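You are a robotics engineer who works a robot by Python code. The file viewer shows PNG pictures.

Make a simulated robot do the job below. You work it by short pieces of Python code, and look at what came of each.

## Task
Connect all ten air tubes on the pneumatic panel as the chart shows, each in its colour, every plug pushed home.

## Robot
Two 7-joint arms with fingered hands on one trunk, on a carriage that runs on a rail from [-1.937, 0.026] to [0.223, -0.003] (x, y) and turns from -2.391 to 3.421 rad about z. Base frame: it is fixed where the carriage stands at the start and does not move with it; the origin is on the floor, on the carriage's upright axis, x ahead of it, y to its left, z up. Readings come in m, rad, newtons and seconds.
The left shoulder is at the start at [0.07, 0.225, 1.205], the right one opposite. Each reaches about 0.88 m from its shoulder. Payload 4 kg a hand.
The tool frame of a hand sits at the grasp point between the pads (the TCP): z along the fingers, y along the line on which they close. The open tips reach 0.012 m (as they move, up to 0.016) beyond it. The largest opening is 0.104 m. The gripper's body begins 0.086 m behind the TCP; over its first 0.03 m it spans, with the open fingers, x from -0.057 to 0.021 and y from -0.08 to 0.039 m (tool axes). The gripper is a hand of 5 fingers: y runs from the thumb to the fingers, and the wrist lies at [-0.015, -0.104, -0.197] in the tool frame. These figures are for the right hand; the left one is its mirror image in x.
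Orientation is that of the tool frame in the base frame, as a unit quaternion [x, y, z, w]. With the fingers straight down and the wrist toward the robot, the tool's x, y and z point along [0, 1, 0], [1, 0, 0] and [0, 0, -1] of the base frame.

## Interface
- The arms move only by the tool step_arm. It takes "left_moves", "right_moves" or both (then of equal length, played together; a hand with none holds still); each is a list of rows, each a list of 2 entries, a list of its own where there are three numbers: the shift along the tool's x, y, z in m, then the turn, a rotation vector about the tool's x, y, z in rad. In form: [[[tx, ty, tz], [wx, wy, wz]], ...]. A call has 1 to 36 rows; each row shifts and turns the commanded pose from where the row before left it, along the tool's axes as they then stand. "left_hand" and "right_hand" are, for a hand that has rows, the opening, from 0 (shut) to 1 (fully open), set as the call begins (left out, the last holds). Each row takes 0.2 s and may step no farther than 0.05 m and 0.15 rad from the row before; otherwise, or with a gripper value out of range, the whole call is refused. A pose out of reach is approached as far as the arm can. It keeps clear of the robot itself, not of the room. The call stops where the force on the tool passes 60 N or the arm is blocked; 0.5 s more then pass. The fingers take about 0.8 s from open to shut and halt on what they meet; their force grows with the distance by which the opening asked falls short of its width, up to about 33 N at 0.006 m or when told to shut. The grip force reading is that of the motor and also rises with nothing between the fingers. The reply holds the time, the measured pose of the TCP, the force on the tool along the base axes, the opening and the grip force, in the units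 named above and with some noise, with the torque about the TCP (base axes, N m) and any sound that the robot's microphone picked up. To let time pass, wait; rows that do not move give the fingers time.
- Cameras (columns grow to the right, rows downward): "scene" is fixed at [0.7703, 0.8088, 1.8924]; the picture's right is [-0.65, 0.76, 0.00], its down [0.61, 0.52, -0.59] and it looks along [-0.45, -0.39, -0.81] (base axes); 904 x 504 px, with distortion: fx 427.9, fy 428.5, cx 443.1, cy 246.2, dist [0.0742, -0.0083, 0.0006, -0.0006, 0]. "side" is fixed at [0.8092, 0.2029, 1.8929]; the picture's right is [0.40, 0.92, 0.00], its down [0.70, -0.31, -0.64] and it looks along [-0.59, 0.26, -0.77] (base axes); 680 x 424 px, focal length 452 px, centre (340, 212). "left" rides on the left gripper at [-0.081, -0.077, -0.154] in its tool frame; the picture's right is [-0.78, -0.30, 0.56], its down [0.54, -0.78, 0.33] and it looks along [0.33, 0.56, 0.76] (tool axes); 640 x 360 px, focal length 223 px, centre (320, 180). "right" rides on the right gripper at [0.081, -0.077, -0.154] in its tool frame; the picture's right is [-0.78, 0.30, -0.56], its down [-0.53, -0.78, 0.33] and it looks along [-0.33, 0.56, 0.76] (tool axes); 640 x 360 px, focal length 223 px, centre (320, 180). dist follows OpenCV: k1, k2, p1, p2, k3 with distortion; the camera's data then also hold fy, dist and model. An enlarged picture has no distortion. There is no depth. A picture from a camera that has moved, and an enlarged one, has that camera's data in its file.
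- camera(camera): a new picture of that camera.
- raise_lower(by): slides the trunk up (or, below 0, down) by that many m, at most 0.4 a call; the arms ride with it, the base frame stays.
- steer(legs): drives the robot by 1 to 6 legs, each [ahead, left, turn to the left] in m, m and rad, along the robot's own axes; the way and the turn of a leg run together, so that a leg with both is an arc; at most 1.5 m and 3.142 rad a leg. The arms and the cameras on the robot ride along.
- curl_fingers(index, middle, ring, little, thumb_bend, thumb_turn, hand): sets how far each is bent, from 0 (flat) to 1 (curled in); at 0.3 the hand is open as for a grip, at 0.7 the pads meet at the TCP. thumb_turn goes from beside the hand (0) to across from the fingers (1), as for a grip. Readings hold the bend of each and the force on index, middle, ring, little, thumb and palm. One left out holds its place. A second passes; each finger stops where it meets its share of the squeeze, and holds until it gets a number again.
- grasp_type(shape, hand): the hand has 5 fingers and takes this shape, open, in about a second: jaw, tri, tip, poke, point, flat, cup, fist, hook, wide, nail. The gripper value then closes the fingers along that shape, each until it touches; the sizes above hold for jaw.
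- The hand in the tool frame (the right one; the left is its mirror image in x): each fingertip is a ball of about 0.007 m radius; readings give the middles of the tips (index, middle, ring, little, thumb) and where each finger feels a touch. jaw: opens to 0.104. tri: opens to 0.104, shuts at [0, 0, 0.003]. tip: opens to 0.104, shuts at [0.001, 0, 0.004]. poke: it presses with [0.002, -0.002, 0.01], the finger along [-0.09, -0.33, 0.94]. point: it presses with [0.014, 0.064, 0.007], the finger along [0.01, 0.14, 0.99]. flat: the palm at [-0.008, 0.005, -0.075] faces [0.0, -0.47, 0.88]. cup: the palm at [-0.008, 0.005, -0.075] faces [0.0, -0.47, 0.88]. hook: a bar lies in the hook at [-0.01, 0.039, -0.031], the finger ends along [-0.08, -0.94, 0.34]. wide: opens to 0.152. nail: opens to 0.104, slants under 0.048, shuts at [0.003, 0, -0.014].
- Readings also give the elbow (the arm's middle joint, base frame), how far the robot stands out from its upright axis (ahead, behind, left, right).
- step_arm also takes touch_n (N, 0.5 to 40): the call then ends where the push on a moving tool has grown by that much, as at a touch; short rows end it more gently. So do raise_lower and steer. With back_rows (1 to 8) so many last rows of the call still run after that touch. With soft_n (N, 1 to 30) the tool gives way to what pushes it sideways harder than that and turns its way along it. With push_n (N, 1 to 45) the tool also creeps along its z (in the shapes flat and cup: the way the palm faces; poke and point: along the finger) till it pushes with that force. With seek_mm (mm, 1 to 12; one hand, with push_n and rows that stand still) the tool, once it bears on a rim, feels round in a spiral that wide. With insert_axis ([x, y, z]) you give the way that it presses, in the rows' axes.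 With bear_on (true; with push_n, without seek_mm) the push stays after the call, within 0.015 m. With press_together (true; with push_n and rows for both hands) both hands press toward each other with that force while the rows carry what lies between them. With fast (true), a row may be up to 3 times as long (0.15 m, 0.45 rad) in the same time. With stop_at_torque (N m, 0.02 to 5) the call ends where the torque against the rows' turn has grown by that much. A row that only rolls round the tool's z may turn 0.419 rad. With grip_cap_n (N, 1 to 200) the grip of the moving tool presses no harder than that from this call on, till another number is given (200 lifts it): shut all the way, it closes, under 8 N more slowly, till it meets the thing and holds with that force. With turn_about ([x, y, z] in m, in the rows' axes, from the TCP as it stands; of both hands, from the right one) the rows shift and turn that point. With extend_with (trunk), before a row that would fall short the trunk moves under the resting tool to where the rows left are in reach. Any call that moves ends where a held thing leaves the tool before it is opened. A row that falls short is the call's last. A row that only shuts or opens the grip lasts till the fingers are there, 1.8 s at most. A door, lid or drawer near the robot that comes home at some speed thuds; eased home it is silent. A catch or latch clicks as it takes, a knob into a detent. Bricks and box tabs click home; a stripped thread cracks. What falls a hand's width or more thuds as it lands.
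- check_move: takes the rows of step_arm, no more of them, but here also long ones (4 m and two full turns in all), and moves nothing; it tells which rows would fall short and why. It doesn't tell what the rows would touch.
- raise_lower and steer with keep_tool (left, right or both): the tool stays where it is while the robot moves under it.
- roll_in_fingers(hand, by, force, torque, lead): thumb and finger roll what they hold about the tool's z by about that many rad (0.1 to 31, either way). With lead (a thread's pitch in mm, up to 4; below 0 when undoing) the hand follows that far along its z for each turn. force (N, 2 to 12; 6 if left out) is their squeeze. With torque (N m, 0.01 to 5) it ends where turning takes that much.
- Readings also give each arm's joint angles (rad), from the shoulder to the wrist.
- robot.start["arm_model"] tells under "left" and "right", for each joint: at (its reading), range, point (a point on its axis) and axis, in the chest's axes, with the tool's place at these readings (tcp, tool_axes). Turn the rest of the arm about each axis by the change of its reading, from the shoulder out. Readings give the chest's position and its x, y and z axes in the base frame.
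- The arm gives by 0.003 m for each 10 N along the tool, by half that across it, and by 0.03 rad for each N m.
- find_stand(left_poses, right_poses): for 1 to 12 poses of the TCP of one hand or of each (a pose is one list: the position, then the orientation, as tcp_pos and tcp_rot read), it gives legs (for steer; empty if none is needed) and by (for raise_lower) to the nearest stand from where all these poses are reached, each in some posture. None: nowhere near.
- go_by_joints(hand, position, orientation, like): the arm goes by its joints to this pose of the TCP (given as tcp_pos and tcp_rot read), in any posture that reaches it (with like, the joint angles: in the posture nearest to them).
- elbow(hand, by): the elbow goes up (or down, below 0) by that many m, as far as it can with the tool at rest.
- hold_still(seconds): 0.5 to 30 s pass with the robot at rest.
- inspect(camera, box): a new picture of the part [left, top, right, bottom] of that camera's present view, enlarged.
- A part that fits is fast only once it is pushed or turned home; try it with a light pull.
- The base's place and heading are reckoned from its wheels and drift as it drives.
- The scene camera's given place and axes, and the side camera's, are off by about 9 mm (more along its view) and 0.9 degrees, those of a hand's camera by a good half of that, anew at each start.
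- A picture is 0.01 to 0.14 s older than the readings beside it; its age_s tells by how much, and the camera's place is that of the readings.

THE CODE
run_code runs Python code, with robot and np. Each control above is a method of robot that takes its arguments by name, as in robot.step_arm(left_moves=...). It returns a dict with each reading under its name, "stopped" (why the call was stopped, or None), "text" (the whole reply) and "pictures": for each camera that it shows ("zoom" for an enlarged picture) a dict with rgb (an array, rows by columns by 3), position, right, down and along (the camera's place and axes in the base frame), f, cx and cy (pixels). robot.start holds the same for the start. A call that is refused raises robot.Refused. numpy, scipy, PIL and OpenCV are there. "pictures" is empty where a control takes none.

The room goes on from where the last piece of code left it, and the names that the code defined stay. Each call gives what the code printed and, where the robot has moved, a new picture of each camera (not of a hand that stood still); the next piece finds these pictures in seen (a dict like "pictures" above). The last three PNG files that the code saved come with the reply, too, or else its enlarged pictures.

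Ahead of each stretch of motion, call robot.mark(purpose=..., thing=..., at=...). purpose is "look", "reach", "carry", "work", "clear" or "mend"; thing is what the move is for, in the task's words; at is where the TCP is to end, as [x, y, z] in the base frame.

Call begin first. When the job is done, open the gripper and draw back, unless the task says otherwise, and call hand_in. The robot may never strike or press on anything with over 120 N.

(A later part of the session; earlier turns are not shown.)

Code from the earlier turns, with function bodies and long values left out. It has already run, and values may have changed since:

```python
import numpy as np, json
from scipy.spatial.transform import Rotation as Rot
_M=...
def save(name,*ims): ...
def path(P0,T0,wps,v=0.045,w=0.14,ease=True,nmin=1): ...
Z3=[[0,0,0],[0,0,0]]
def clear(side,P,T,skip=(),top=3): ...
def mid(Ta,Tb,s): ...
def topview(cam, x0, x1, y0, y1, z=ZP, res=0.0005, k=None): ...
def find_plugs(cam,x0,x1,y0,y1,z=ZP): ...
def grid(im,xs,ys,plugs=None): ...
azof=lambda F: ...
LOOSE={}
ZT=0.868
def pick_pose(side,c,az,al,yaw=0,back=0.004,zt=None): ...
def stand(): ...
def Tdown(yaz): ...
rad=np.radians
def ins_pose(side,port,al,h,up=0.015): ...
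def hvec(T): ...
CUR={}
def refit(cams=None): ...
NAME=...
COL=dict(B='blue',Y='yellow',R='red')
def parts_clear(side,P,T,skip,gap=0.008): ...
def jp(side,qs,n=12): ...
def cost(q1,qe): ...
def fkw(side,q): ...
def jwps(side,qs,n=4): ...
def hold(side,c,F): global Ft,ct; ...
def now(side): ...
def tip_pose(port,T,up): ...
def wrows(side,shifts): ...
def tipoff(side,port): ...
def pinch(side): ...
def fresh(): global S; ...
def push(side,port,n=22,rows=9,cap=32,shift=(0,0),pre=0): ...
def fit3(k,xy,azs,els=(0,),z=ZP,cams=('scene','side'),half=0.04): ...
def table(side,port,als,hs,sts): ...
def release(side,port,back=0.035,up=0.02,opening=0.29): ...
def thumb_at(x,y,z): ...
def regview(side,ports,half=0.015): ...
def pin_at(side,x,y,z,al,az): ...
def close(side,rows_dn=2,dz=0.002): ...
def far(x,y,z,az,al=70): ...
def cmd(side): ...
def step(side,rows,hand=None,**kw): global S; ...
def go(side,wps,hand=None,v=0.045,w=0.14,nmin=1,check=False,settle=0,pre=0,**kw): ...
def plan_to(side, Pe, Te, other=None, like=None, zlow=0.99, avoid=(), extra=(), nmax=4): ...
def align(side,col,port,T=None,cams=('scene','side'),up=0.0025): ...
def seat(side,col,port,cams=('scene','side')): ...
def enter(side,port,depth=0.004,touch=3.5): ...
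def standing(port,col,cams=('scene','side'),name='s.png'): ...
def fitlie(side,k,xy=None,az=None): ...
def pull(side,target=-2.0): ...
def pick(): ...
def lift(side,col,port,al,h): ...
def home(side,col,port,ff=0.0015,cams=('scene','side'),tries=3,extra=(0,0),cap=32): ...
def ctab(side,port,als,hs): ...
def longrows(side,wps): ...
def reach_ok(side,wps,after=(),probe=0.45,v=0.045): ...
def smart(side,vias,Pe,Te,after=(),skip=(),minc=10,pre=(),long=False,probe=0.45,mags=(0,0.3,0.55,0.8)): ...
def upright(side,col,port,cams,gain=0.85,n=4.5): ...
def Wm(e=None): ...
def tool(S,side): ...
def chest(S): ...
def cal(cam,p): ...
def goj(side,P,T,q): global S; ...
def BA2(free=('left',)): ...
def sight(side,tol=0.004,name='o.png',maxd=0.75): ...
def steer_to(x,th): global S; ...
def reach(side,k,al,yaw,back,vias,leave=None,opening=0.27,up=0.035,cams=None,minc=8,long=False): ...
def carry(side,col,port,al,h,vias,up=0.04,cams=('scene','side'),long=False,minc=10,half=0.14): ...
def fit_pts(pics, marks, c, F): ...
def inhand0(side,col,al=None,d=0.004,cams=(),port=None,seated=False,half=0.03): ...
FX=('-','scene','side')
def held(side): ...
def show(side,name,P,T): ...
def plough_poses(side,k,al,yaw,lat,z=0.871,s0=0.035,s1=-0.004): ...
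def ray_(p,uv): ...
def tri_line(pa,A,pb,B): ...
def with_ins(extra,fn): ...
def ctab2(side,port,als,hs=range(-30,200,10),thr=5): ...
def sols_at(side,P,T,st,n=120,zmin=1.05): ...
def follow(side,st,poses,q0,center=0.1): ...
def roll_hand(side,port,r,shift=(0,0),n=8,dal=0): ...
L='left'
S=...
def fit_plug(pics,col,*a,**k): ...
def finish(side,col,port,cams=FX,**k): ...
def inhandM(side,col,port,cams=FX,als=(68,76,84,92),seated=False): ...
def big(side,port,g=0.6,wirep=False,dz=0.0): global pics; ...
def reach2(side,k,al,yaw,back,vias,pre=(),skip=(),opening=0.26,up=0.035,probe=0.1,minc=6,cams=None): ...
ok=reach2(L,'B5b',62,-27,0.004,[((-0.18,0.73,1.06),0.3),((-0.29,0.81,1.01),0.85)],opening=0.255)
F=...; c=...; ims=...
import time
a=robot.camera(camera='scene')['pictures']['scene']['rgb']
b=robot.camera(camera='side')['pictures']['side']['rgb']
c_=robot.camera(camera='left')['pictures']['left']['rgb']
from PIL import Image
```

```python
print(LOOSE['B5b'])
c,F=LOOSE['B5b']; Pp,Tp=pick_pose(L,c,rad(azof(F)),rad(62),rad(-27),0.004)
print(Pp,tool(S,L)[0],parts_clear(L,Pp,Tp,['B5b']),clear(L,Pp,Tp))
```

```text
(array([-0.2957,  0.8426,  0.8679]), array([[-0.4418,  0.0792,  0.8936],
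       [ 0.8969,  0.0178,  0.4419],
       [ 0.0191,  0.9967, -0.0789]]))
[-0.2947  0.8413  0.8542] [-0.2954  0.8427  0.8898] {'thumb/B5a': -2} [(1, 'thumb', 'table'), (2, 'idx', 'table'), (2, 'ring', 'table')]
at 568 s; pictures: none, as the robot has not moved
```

```python
st=stand(); print(st)
q0=np.array(S['left_joint angles'])
ctab2(L,'LO',(62,68,74,80),hs=range(-30,120,10))
P0,T0=Pp,Tp
for h in (0,20,40,60,80):
    Pe,Te=ins_pose(L,'LO',70,h,0.016)
    ps=[(P0+[0,0,0.05],T0),(np.array([-0.31,0.72,0.98]),mid(T0,Te,0.25)),(np.array([-0.30,0.56,1.0]),mid(T0,Te,0.6)),(np.array([-0.24,0.44,0.98]),mid(T0,Te,0.9)),(Pe,Te),(Pe-[0,0,0.02],Te)]
    o=follow(L,st,ps,q0)
    print(h,[(round(x[2],2),round(x[3],4)) for x in o],o[-1][0].round(2),o[-1][1].round(2),parts_clear(L,Pe-[0,0,0.005],Te,['B5b']))
```

```text
(-0.0974, 0.795, 1.3098)
left LO 62 -30:17 -20:17 -10:17 0:17 10:17 20:17 30:17 40:17 50:17 60:17 70:17 80:17 90:17 100:17 110:17
left LO 68 -30:17 -20:17 -10:17 0:17 10:17 20:17 30:17 40:17 50:17 60:17 70:17 80:17 90:17 100:17 110:17
left LO 74 -20:11 -10:11 0:11 10:11 20:11 30:11 40:11 50:11 60:11 70:16 80:17 90:17 100:17 110:17
left LO 80 80:17 90:17 100:17 110:17
0 [(np.float64(0.39), np.float64(0.0)), (np.float64(0.81), np.float64(0.0)), (np.float64(0.28), np.float64(0.0)), (np.float64(0.55), np.float64(0.0)), (np.float64(0.78), np.float64(0.0)), (np.float64(0.83), np.float64(0.0))] [-0.01  1.57 -1.24  1.68  0.01  1.17 -1.02] [-0.45  0.45  1.29] {}
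20 [(np.float64(0.39), np.float64(0.0)), (np.float64(0.76), np.float64(0.0)), (np.float64(0.49), np.float64(0.0)), (np.float64(0.65), np.float64(0.0)), (np.float64(0.66), np.float64(0.0)), (np.float64(0.71), np.float64(0.0))] [-0.09  1.61 -1.35  1.8   0.46  1.07 -1.32] [-0.45  0.45  1.3 ] {}
40 [(np.float64(0.39), np.float64(0.0)), (np.float64(0.71), np.float64(0.0)), (np.float64(0.64), np.float64(0.0)), (np.float64(0.5), np.float64(0.0)), (np.float64(0.53), np.float64(0.0)), (np.float64(0.59), np.float64(0.0))] [-0.17  1.59 -1.42  1.93  0.9   1.09 -1.64] [-0.45  0.45  1.3 ] {}
60 [(np.float64(0.39), np.float64(0.0)), (np.float64(0.47), np.float64(0.0)), (np.float64(0.17), np.float64(0.0)), (np.float64(0.03), np.float64(0.0493)), (np.float64(0.4), np.float64(0.0)), (np.float64(0.47), np.float64(0.0))] [-0.16  1.52 -1.52  2.05  1.29  1.21 -1.92] [-0.45  0.44  1.27] {}
80 [(np.float64(0.39), np.float64(0.0)), (np.float64(0.54), np.float64(0.0)), (np.float64(0.03), np.float64(0.0316)), (np.float64(0.03), np.float64(0.1503)), (np.float64(0.3), np.float64(0.0)), (np.float64(0.36), np.float64(0.0))] [-0.25  1.39 -1.45  2.15  1.6   1.4  -2.13] [-0.46  0.43  1.23] {}
at 568 s; pictures: none, as the robot has not moved
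```

```python
print(_M['left']['rg'].round(2))
for h in (10,25,40):
    Pe,Te=ins_pose(L,'LO',68,h,0.04)
    vias=[([-0.32,0.78,0.96],0.12),([-0.32,0.62,1.03],0.5),([-0.27,0.47,1.01],0.85)]
    w=smart(L,vias,Pe,Te,after=[ins_pose(L,'LO',68,h,0.012)],skip=('LO',))
    if w:
        P,T=cmd(L); ps=[]
        for sh,rw in path(P,T,w): P=P+T@sh; T=T@Rot.from_rotvec(rw).as_matrix(); ps.append((P,T))
        o=follow(L,st,ps,q0)
        for x in o[::2]: print(x[0].round(2),round(x[2],2),round(x[3],4))
```

```text
[[-1.15  2.97]
 [-0.4   2.57]
 [-2.57  2.57]
 [ 0.03  2.51]
 [-2.86  2.86]
 [-2.01  2.01]
 [-3.    3.  ]]
path: turn 2.98 bulge 0.00 at 0, clearance 41
[ 0.17  1.42 -0.82  0.92 -0.17  0.44  2.37] 0.63 0.0
[-0.08  1.7  -0.97  1.21  0.93  0.59  1.37] 0.87 0.0
[ 0.04  1.79 -1.24  1.36  1.17  0.84  0.94] 0.77 0.0
[ 0.09  1.84 -1.38  1.43  1.2   1.08  0.67] 0.72 0.0
[ 0.12  1.86 -1.48  1.47  1.15  1.29  0.43] 0.7 0.0
[ 0.17  1.86 -1.58  1.48  1.05  1.45  0.2 ] 0.55 0.0
[ 0.21  1.84 -1.66  1.49  0.92  1.58 -0.05] 0.43 0.0
[ 0.2   1.84 -1.67  1.52  0.77  1.63 -0.32] 0.37 0.0
[ 0.14  1.84 -1.63  1.59  0.62  1.61 -0.6 ] 0.39 0.0
[ 0.07  1.86 -1.55  1.69  0.49  1.52 -0.86] 0.49 0.0
[-0.    1.82 -1.42  1.8   0.36  1.3  -1.06] 0.7 0.0
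[-0.03  1.74 -1.31  1.88  0.25  1.08 -1.14] 0.64 0.0
path: turn 2.80 bulge 0.00 at 0, clearance 41
[ 0.17  1.43 -0.83  0.93 -0.17  0.43  2.38] 0.62 0.0
[-0.03  1.72 -1.01  1.25  0.96  0.55  1.33] 0.84 0.0
[ 0.09  1.83 -1.27  1.43  1.21  0.76  0.87] 0.73 0.0
[ 0.12  1.9  -1.4   1.54  1.26  0.98  0.56] 0.66 0.0
[ 0.14  1.94 -1.51  1.6   1.22  1.18  0.31] 0.63 0.0
[ 0.17  1.94 -1.6   1.64  1.13  1.34  0.05] 0.63 0.0
[ 0.18  1.93 -1.67  1.67  1.01  1.46 -0.23] 0.55 0.0
[ 0.14  1.92 -1.69  1.72  0.89  1.51 -0.52] 0.5 0.0
[ 0.07  1.91 -1.66  1.79  0.78  1.49 -0.82] 0.52 0.0
[-0.01  1.89 -1.58  1.87  0.68  1.38 -1.1 ] 0.62 0.0
[-0.07  1.79 -1.43  1.96  0.61  1.11 -1.34] 0.56 0.0
path: turn 2.64 bulge 0.00 at 0, clearance 41
[ 0.15  1.44 -0.82  0.95 -0.16  0.42  2.38] 0.63 0.0
[ 0.03  1.76 -1.08  1.32  1.01  0.5   1.25] 0.81 0.0
[ 0.16  1.89 -1.32  1.53  1.27  0.69  0.74] 0.68 0.0
[ 0.18  1.97 -1.45  1.67  1.33  0.91  0.41] 0.6 0.0
[ 0.16  2.01 -1.55  1.75  1.29  1.11  0.11] 0.56 0.0
[ 0.15  2.01 -1.64  1.8   1.22  1.28 -0.2 ] 0.56 0.0
[ 0.11  1.99 -1.7   1.86  1.12  1.39 -0.53] 0.58 0.0
[ 0.04  1.96 -1.7   1.93  1.02  1.43 -0.88] 0.58 0.0
[-0.05  1.92 -1.65  2.    0.93  1.38 -1.22] 0.51 0.0
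[-0.12  1.78 -1.5   2.06  0.92  1.13 -1.56] 0.45 0.0
at 568 s; pictures: scene, side
```

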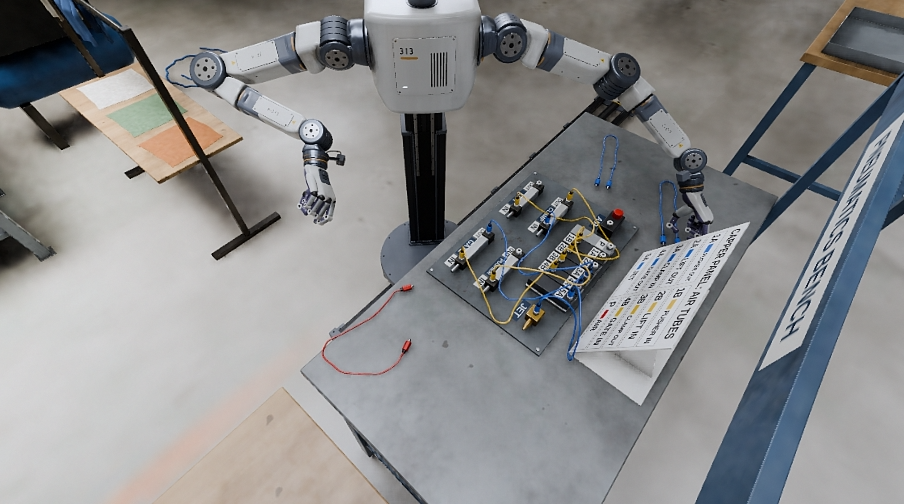

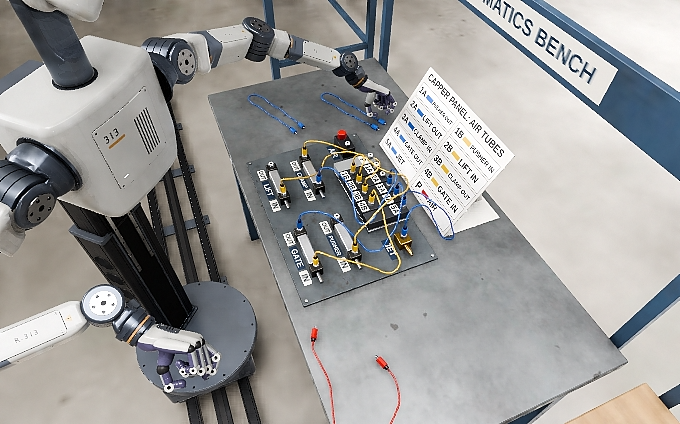

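```python
ok=pick(); print(ok)
if ok:
    ok=lift(L,'B','LO',66,25); print(ok)
    if ok: inhand0(L,'B',al=64,cams=('scene','side'))
```

```text
go 4 rows; stopped None err mm [-1.7  0.6  0.4] deg [ 0.3  0.2 -0.1] F [-0.7, 0.3, 1.2] open 0.0263 q [ 0.2   1.2  -0.59  0.73 -0.72  0.47  2.73] []
P [-0.2958  0.8425  0.8577] tips [-0.3005  0.8639  0.8711 -0.3009  0.8213  0.8724] touch [None, None, None, None, [-0.2987, 0.8012, 0.8704]]
[-2.1, 0.2, 4.1]
{'opening': 0.011, 'finger_force': 5.0, 'finger forces': [5.9, 0.0, 0.0, 0.0, 5.4, 0.1], 'bend': [0.74, 0.99, 1.0, 1.0, 0.5, 1.0], 'touch': [[-0.0028, 0.0078, -0.012], None, None, None, [-0.0005, -0.0093, -0.0143]], 'wrist_force': [0.1, -0.3, 3.4], 'wrist_torque': [-0.01, -0.02, -0.01]} tips [-0.0027, 0.0121, -0.0139] [-0.0034, -0.0136, -0.0167] stopped None
P [-0.2948  0.8426  0.8546] tips [-0.2987  0.8547  0.8682 -0.2997  0.829   0.8709] touch [[-0.2978, 0.8504, 0.8665], None, None, None, [-0.3011, 0.8334, 0.8675]]
True
{'opening': 0.0076, 'finger_force': 5.8, 'finger forces': [5.5, 0.0, 0.0, 0.0, 5.6, 0.1], 'bend': [0.74, 1.0, 1.0, 1.0, 0.5, 1.0], 'touch': [[-0.0031, 0.0051, -0.0101], None, None, None, [-0.0012, -0.0091, -0.0118]], 'wrist_force': [0.3, -0.2, -0.4], 'wrist_torque': [0.0, 0.0, 0.02]} tips [-0.005, 0.0102, -0.013] [-0.0022, -0.0139, -0.0157] stopped None
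True
alpha 75 a_y 0.03 ahead 3.6 mm ct [-0.0053 -0.0016 -0.0068] axis [0.98 0.01 0.22] {'n': 134, 'good': 55, 'cres': None}
at 574 s; pictures: scene, left, side, p.png
```

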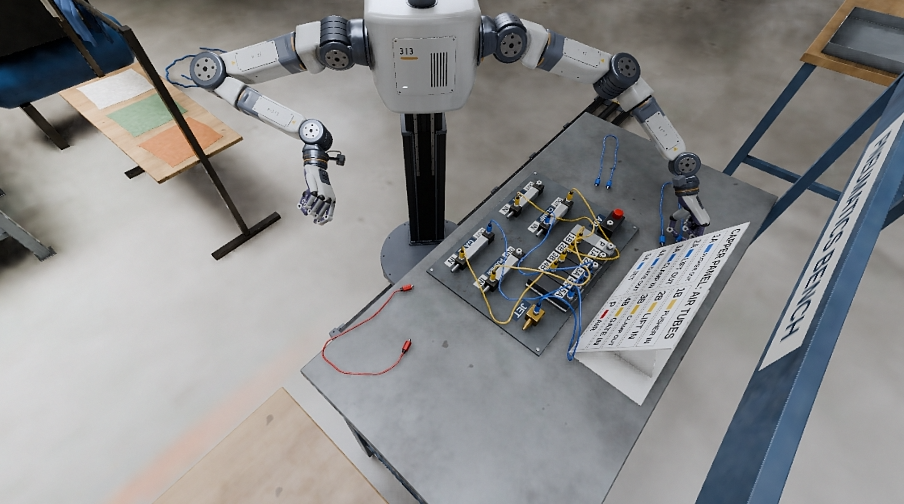

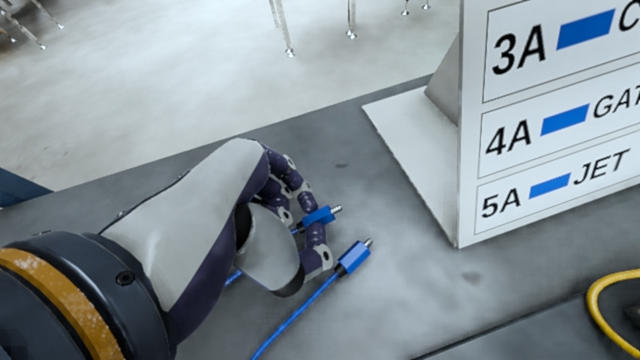

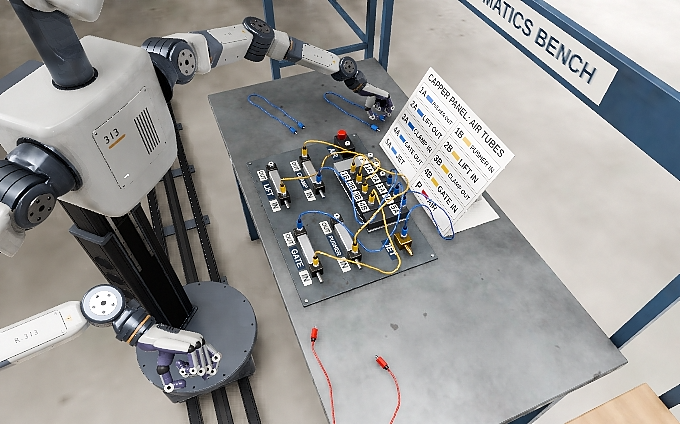

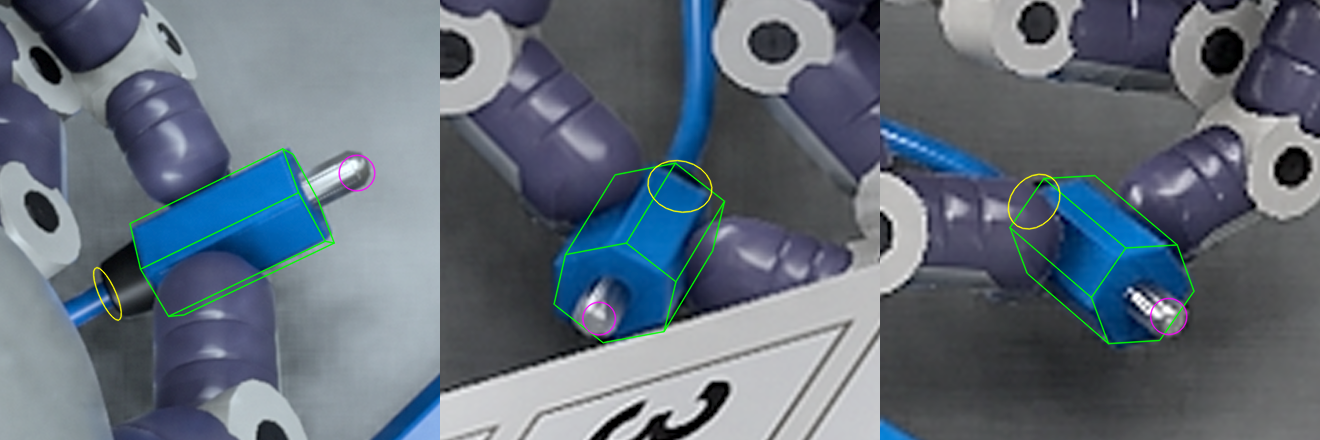

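```python
print(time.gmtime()[3:6], held(L), tool(S,L)[0])
ctab(L,'LO',(72,76,80,85,90),range(-20,130,10))
vias=[([-0.32,0.78,0.96],0.12),([-0.32,0.62,1.03],0.5),([-0.27,0.47,1.01],0.85)]
for h in (60,70,80,90):
    Pe,Te=ins_pose(L,'LO',78,h,0.04)
    print(h,clear(L,*ins_pose(L,'LO',78,h,0.012),skip=('LO',)),parts_clear(L,*ins_pose(L,'LO',78,h,0.012),['B5b']))
    w=smart(L,vias,Pe,Te,after=[ins_pose(L,'LO',78,h,0.012)],skip=('LO',))
    if w:
        P,T=cmd(L); ps=[]
        for sh,rw in path(P,T,w): P=P+T@sh; T=T@Rot.from_rotvec(rw).as_matrix(); ps.append((P,T))
        o=follow(L,st,ps,np.array(S['left_joint angles'])); print([round(x[2],2) for x in o],o[-1][0].round(2))
```

```text
(13, 16, 35) True [-0.2944  0.8412  0.8778]
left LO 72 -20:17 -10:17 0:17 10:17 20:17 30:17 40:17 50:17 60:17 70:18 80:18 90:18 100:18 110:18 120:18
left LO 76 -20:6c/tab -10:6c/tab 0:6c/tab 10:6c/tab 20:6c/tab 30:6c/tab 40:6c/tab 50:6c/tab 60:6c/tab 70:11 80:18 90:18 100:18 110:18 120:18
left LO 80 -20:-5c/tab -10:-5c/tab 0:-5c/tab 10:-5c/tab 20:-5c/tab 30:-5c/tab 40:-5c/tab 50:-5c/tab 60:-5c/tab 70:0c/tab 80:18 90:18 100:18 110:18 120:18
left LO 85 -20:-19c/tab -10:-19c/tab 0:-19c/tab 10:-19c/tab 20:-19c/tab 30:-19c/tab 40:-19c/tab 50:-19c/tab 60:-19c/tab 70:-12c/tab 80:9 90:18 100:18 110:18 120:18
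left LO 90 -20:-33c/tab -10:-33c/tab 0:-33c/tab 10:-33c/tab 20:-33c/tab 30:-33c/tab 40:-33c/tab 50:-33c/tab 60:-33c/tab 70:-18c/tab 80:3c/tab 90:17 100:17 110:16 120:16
60 [(-5, 'cam', 'table'), (13, 'thumb', 'cylL'), (13, 'idx', 'cylL')] {}
path: turn 2.52 bulge 0.00 at 0, clearance 23
[np.float64(0.6), np.float64(0.92), np.float64(0.81), np.float64(0.73), np.float64(0.66), np.float64(0.6), np.float64(0.56), np.float64(0.53), np.float64(0.51), np.float64(0.51), np.float64(0.5), np.float64(0.47), np.float64(0.44), np.float64(0.42), np.float64(0.4), np.float64(0.39), np.float64(0.38), np.float64(0.38), np.float64(0.39), np.float64(0.4)] [-0.25  1.57 -1.47  2.11  1.24  1.34 -2.02]
70 [(2, 'cam', 'table'), (13, 'thumb', 'cylL'), (13, 'idx', 'cylL')] {}
path: turn 2.43 bulge 0.00 at 0, clearance 26
[np.float64(0.58), np.float64(0.92), np.float64(0.8), np.float64(0.72), np.float64(0.64), np.float64(0.58), np.float64(0.53), np.float64(0.49), np.float64(0.48), np.float64(0.43), np.float64(0.39), np.float64(0.36), np.float64(0.33), np.float64(0.31), np.float64(0.29), np.float64(0.29), np.float64(0.3), np.float64(0.33), np.float64(0.34)] [-0.29  1.5  -1.45  2.17  1.39  1.43 -2.13]
80 [(13, 'thumb', 'cylL'), (13, 'idx', 'cylL'), (20, 'cam', 'table')] {}
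path: turn 2.34 bulge 0.00 at 0, clearance 37
[np.float64(0.56), np.float64(0.92), np.float64(0.81), np.float64(0.72), np.float64(0.64), np.float64(0.57), np.float64(0.51), np.float64(0.47), np.float64(0.42), np.float64(0.36), np.float64(0.31), np.float64(0.27), np.float64(0.24), np.float64(0.21), np.float64(0.2), np.float64(0.2), np.float64(0.22), np.float64(0.27), np.float64(0.29)] [-0.34  1.43 -1.39  2.22  1.52  1.51 -2.24]
90 [(13, 'thumb', 'cylL'), (13, 'idx', 'cylL'), (29, 'mid', 'cylL')] {}
path: turn 2.25 bulge 0.00 at 0, clearance 41
[np.float64(0.54), np.float64(0.92), np.float64(0.8), np.float64(0.69), np.float64(0.57), np.float64(0.47), np.float64(0.38), np.float64(0.29), np.float64(0.21), np.float64(0.15), np.float64(0.21), np.float64(0.16), np.float64(0.13), np.float64(0.12), np.float64(0.12), np.float64(0.15), np.float64(0.22), np.float64(0.25)] [-0.4   1.34 -1.31  2.26 -1.51 -1.6   0.8 ]
at 574 s; pictures: scene, side
```

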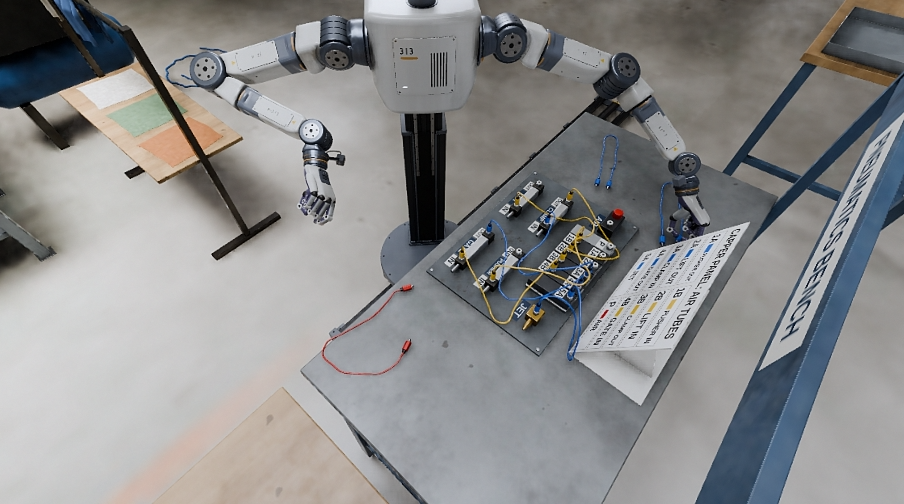

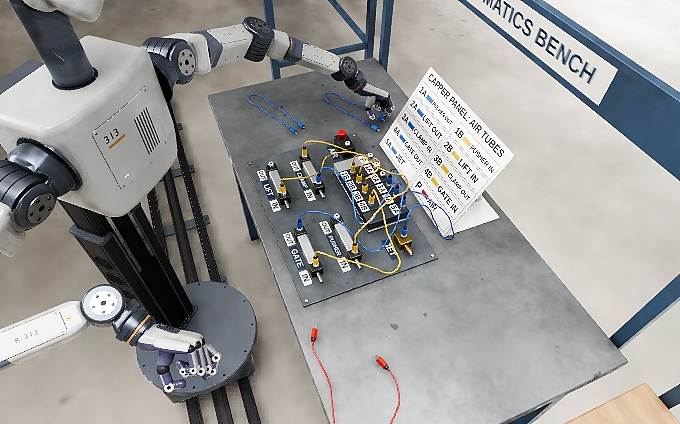

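```python
robot.mark(purpose='carry',thing='blue air tube plug to port LIFT OUT',at=ins_pose(L,'LO',77,83,0.016)[0].round(3).tolist())
vias=[([-0.315,0.79,0.96],0.12),([-0.305,0.63,1.04],0.5),([-0.26,0.47,1.01],0.85)]
ok=carry(L,'B','LO',77,83,vias,cams=FX); print(ok)
```

```text
path: turn 2.30 bulge 0.00 at 0, clearance 41
go 19 rows; stopped None err mm [-2.1 -0.  -0.2] deg [-0.2 -0.1  0. ] F [-0.1, -0.5, -0.2] open 0.0064 q [ 0.22  1.39 -2.    2.24  1.6   1.64 -2.26] []
{'opening': 0.0064, 'finger_force': 10.9, 'finger forces': [12.2, 0.0, 0.0, 0.0, 11.7, 0.1], 'bend': [0.75, 1.0, 1.0, 1.0, 0.5, 1.0], 'touch': [[-0.0019, 0.0063, -0.0099], None, None, None, [-0.0012, -0.008, -0.0091]], 'wrist_force': [-0.1, -0.5, -0.2], 'wrist_torque': [0.0, 0.02, -0.03]} tips [-0.0025, 0.0094, -0.0137] [-0.003, -0.0125, -0.015] stopped None
alpha 79 a_y 0.08 ahead 7.7 mm ct [-0.0092 -0.0004 -0.0076] axis [ 0.08 -0.05 -1.  ] {'n': 117, 'good': 81, 'cres': 0.8}
   centre [-1.4  4.9 31.7] tip [0.4 3.9 9.8] pinch [-3.1  0.  39.6]
True
at 579 s; pictures: scene, left, side, t.png, p.png
```

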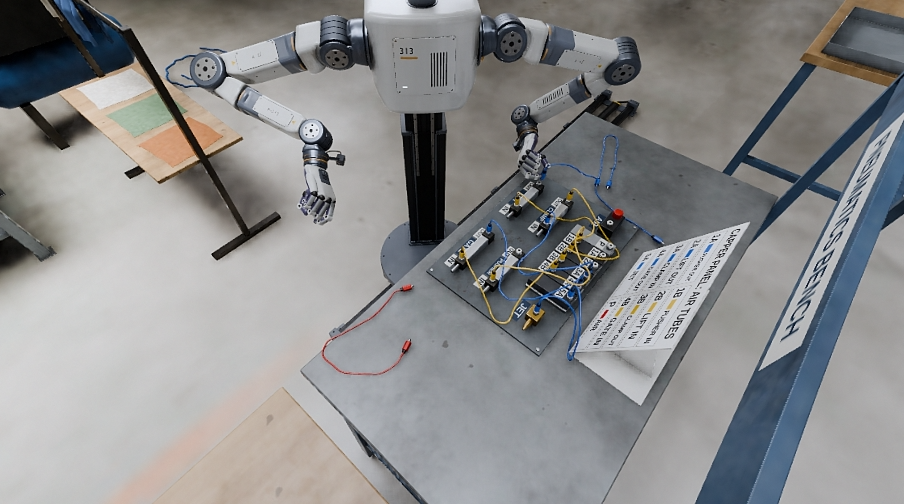

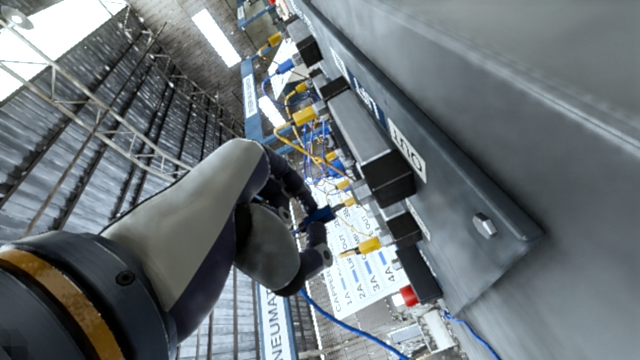

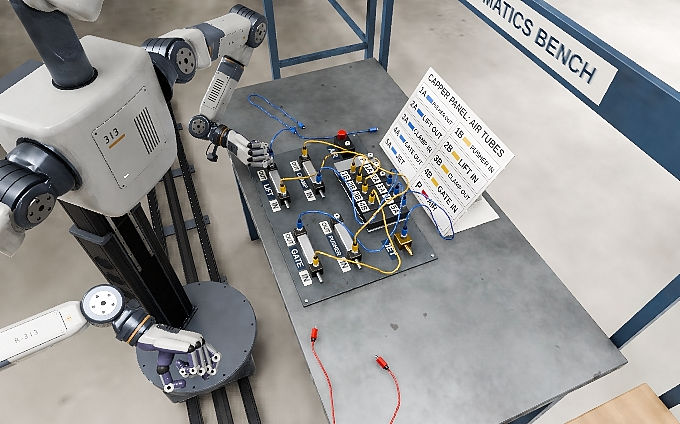

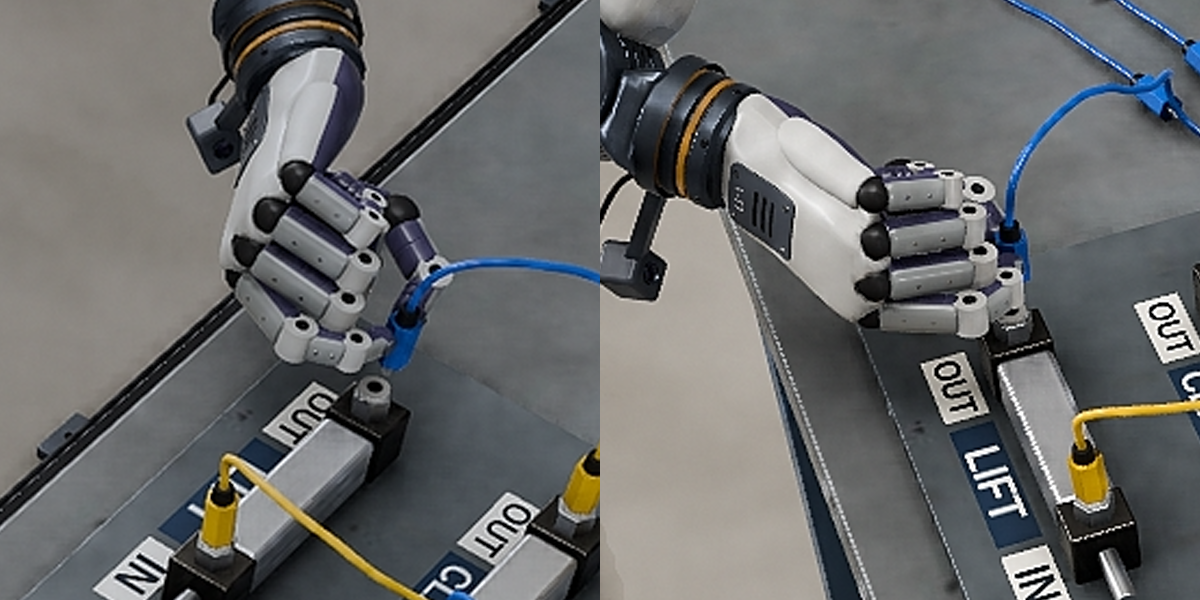

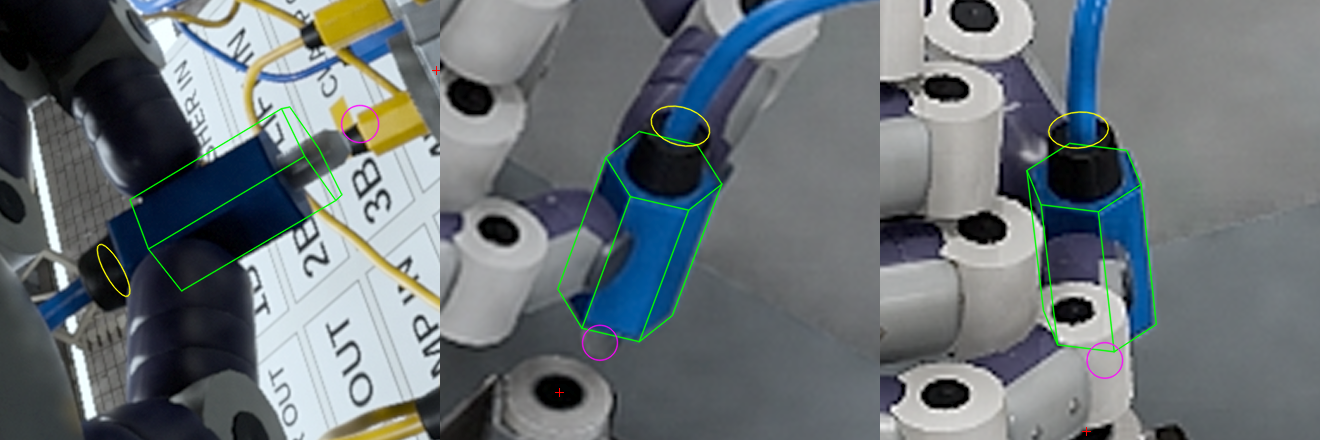

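```python
T=cmd(L)[1]; print(clear(L,*tip_pose('LO',T,-0.010),skip=('LO',)))
c,F=align(L,'B','LO',cams=FX)
```

```text
[(21, 'thumb', 'cylL'), (21, 'idx', 'cylL'), (34, 'cam', 'table')]
go 3 rows; stopped None err mm [-1.2  0.8  1.5] deg [-0.3 -0.  -0. ] F [-0.4, 0.3, -0.4] open 0.0064 q [ 0.21  1.37 -2.    2.22  1.6   1.65 -2.26] []
alpha 79 a_y 0.08 ahead 8.4 mm ct [-0.0101 -0.0007 -0.0082] axis [ 0.08 -0.04 -1.  ] {'n': 120, 'good': 87, 'cres': 0.7}
   centre [-3.4  1.1 25.3] tip [-1.7  0.1  3.4] pinch [-4.8 -3.1 33.8]
at 580 s; pictures: scene, left, side, p.png
```

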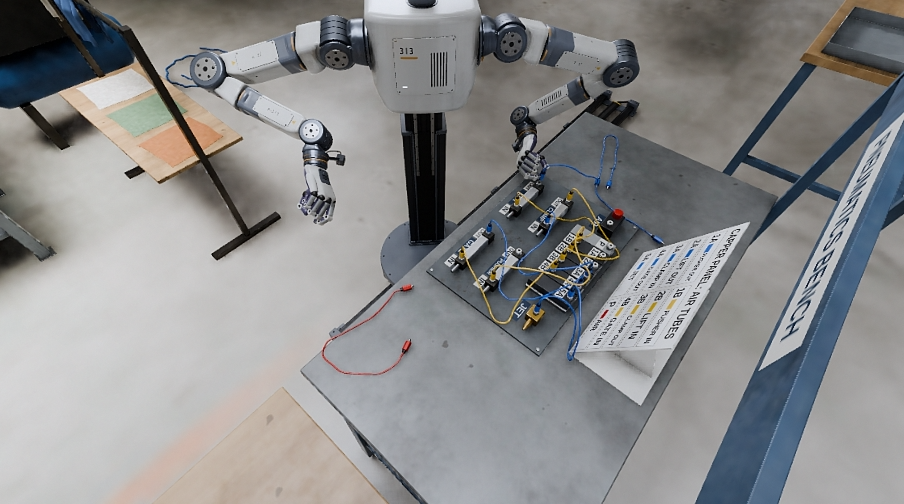

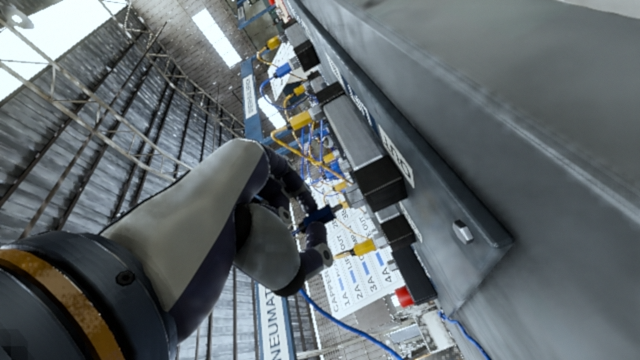

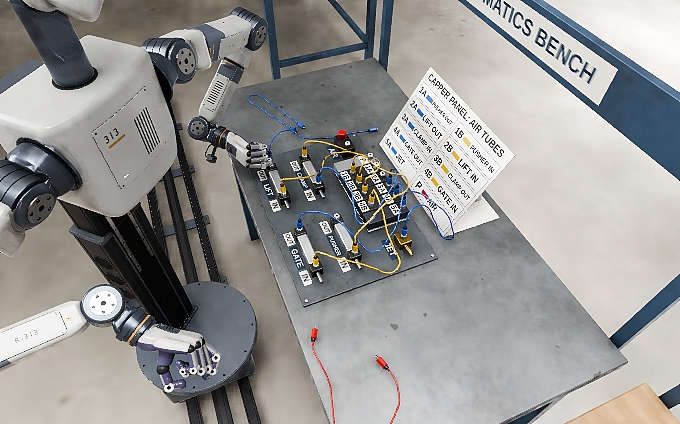

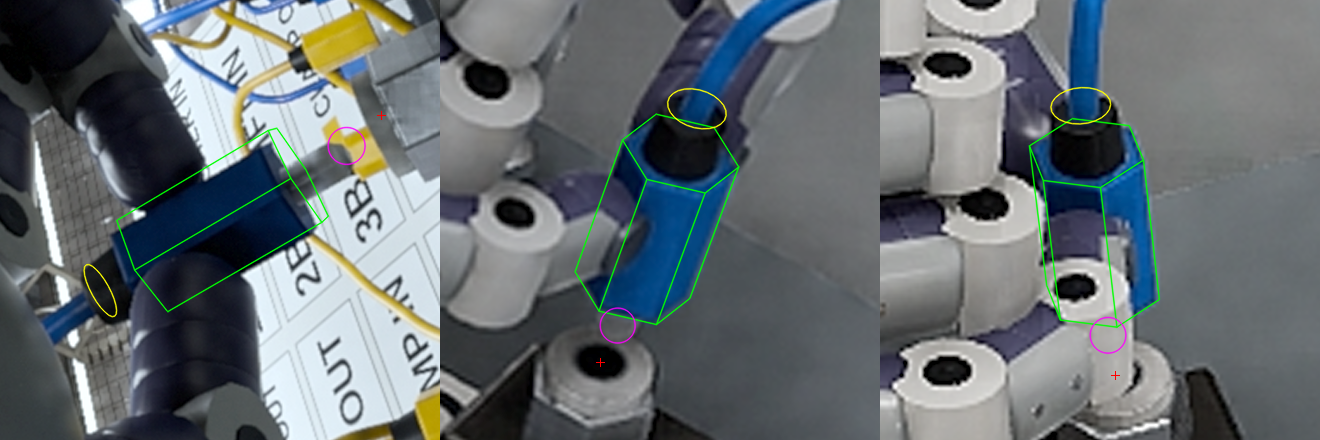

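```python
ok=seat(L,'B','LO',cams=FX); print(ok)
```

```text
enter touch tip [ 0.7 -1.  -3.5] F [0.1, 0.7, 1.0] [17.3, 0.1, 0.0, 0.1, 17.4, 0.1]
alpha 79 a_y 0.04 ahead 6.8 mm ct [-0.0092 -0.001  -0.0072] axis [ 0.04 -0.05 -1.  ] {'n': 118, 'good': 82, 'cres': 0.9}
   centre [-1.1  1.2 18.9] tip [-0.3  0.2 -3. ] pinch [-2.3 -4.1 25.9]
touch [-4.3, 1.0, -3.1]
alpha 78 a_y 0.02 ahead 5.8 mm ct [-0.0072 -0.0022 -0.008 ] axis [ 0.01 -0.03 -1.  ] {'n': 116, 'good': 87, 'cres': 0.2}
   centre [-0.1  0.7 18. ] tip [ 0.2  0.1 -4. ] pinch [-1.  -4.2 23.9]
True
at 583 s; pictures: scene, left, side, p.png
```

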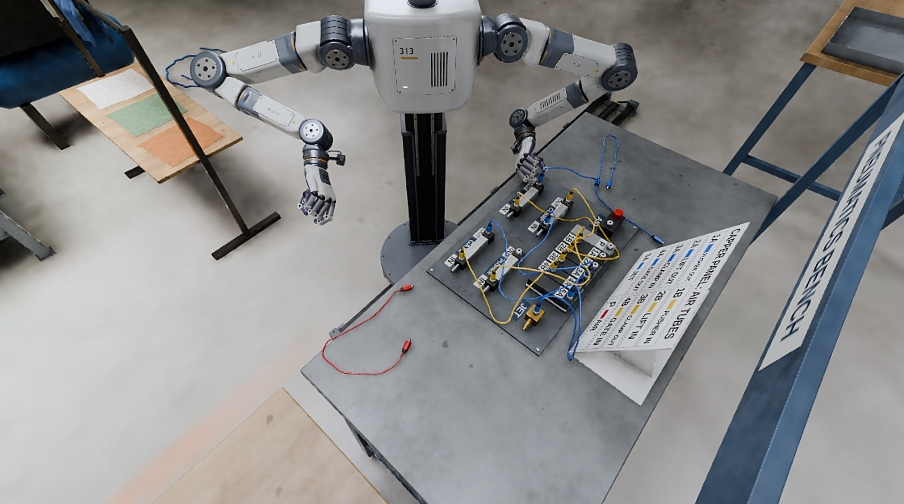

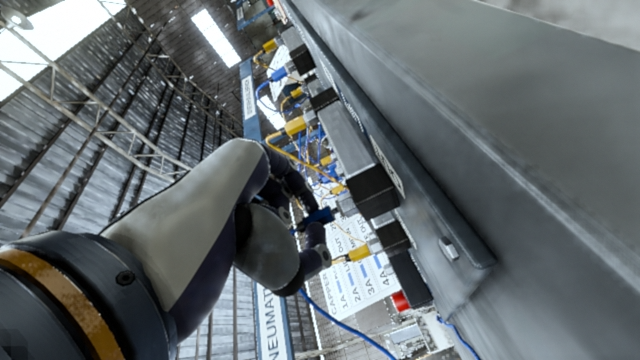

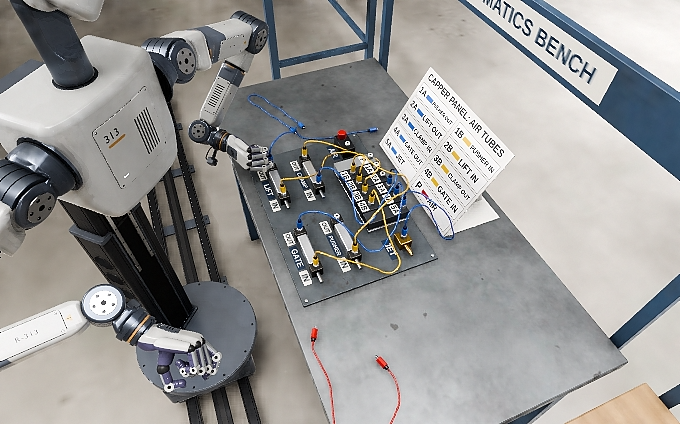

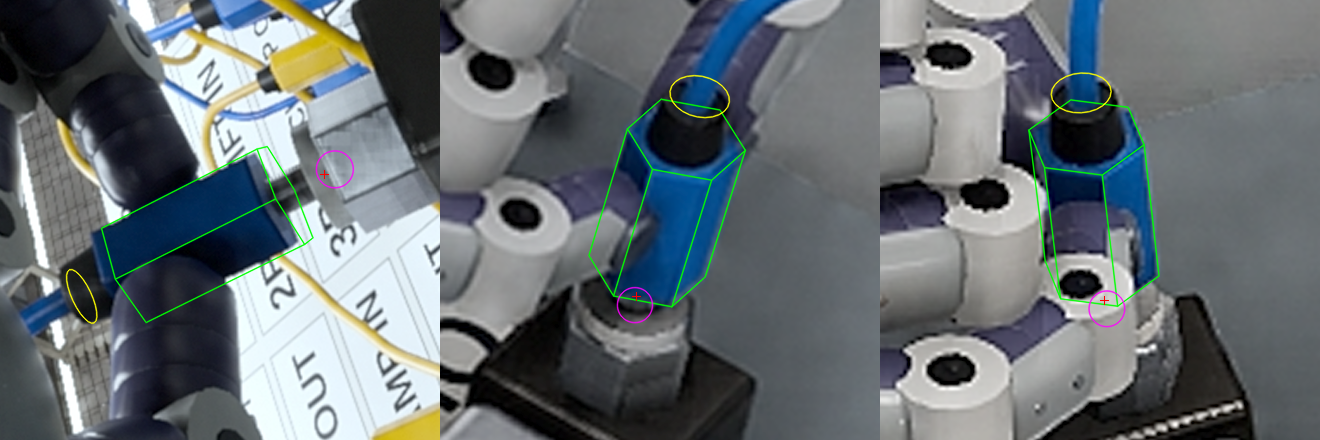

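```python
sn=finish(L,'B','LO'); print(sn)
```

```text
push None [-3.4, 0.0, 20.9] [33.7, 0.1, 0.0, 0.1, 35.7, 0.0] 0.0043 pinch off [-1.4 -3.5 17.5] ['heard: snap']
alpha 77 a_y -0.03 ahead 5.6 mm ct [-0.0065 -0.0003 -0.0091] axis [-0.01  0.01 -1.  ] {'n': 116, 'good': 74, 'cres': 0.8}
   centre [-0.   0.1 11.9] tip [ -0.3   0.2 -10.1] pinch [-1.4 -3.5 17.5]
{'opening': 0.0043, 'finger_force': 32.0, 'finger forces': [33.7, 0.1, 0.0, 0.1, 35.7, 0.0], 'bend': [0.74, 1.0, 1.0, 1.0, 0.5, 1.0], 'touch': [[0.0009, 0.0047, -0.0088], None, None, None, [-0.0004, -0.0079, -0.0104]], 'wrist_force': [-3.4, 0.0, 20.9], 'wrist_torque': [-0.2, 0.03, 0.01]} tips [-0.0029, 0.0102, -0.0126] [-0.0009, -0.0125, -0.0153] stopped None
pull [-3.4  0.  20.9] [ 1.4 -1.7 -2.4] [1.4, -1.7, -2.4] k 2400 pinch rose -0.9
alpha 77 a_y 0.02 ahead 4.8 mm ct [-0.0062 -0.0004 -0.0081] axis [ 0.03 -0.01 -1.  ] {'n': 121, 'good': 79, 'cres': 0.7}
   centre [-0.5  0.2 11.8] tip [  0.1  -0.  -10.2] pinch [-2.8 -4.1 16.6]
True
at 586 s; pictures: scene, left, side, p.png
```

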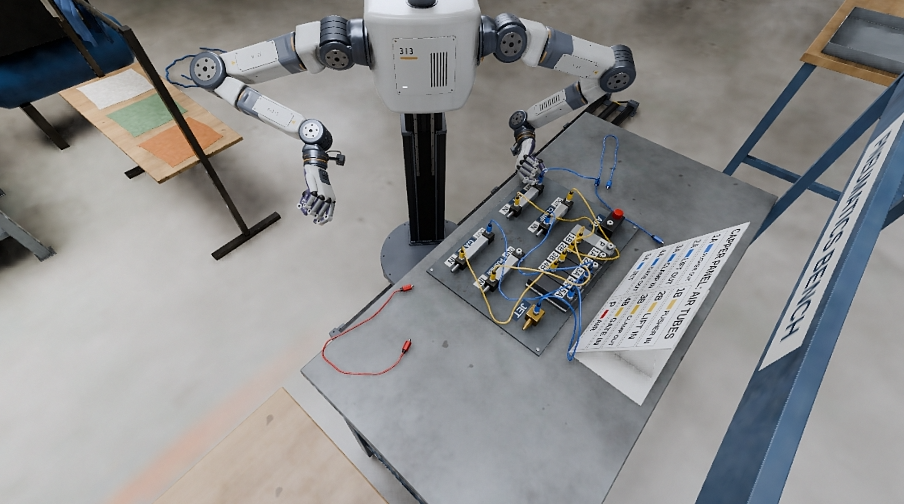

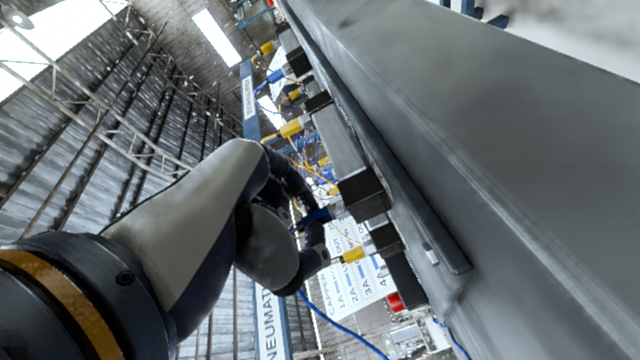

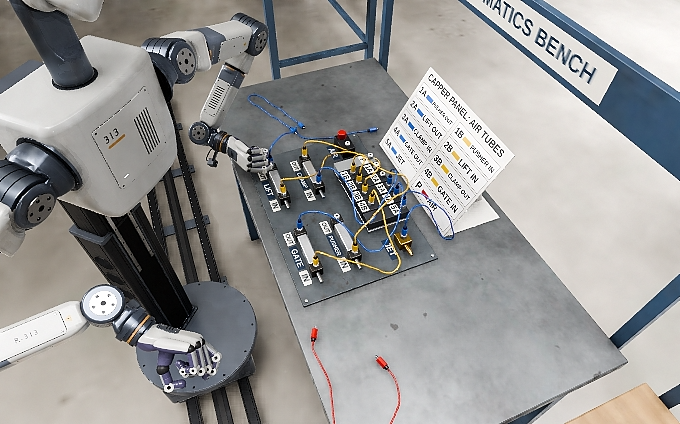

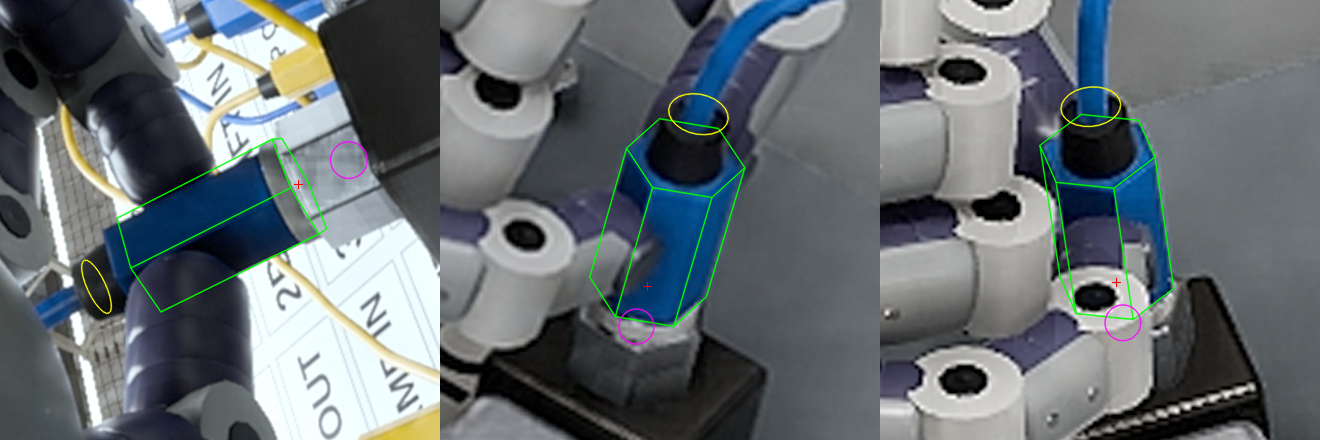

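```python
LOOSE.pop('B5b',None)
pl,im,xs,ys=find_plugs('scene',-0.65,-0.15,0.35,0.90); print(pl)
im2,xs2,ys2=topview('side',-0.65,-0.15,0.35,0.90)
Image.fromarray(np.hstack([grid(im,xs,ys,{k:v for k,v in LOOSE.items() if k[0]=='B'}),grid(im2,xs2,ys2)])).save('a.png')
```

```text
[('B', array([-0.2702,  0.7931,  0.865 ]), 2321), ('B', array([-0.2439,  0.624 ,  0.865 ]), 1352), ('B', array([-0.393 ,  0.5715,  0.865 ]), 1915), ('B', array([-0.378 ,  0.5362,  0.865 ]), 1938), ('B', array([-0.2584,  0.386 ,  0.865 ]), 1656), ('B', array([-0.1722,  0.3728,  0.865 ]), 899), ('Y', array([-0.2532,  0.5019,  0.865 ]), 1869), ('R', array([-0.2863,  0.6563,  0.865 ]), 5121)]
at 586 s; pictures: a.png
```

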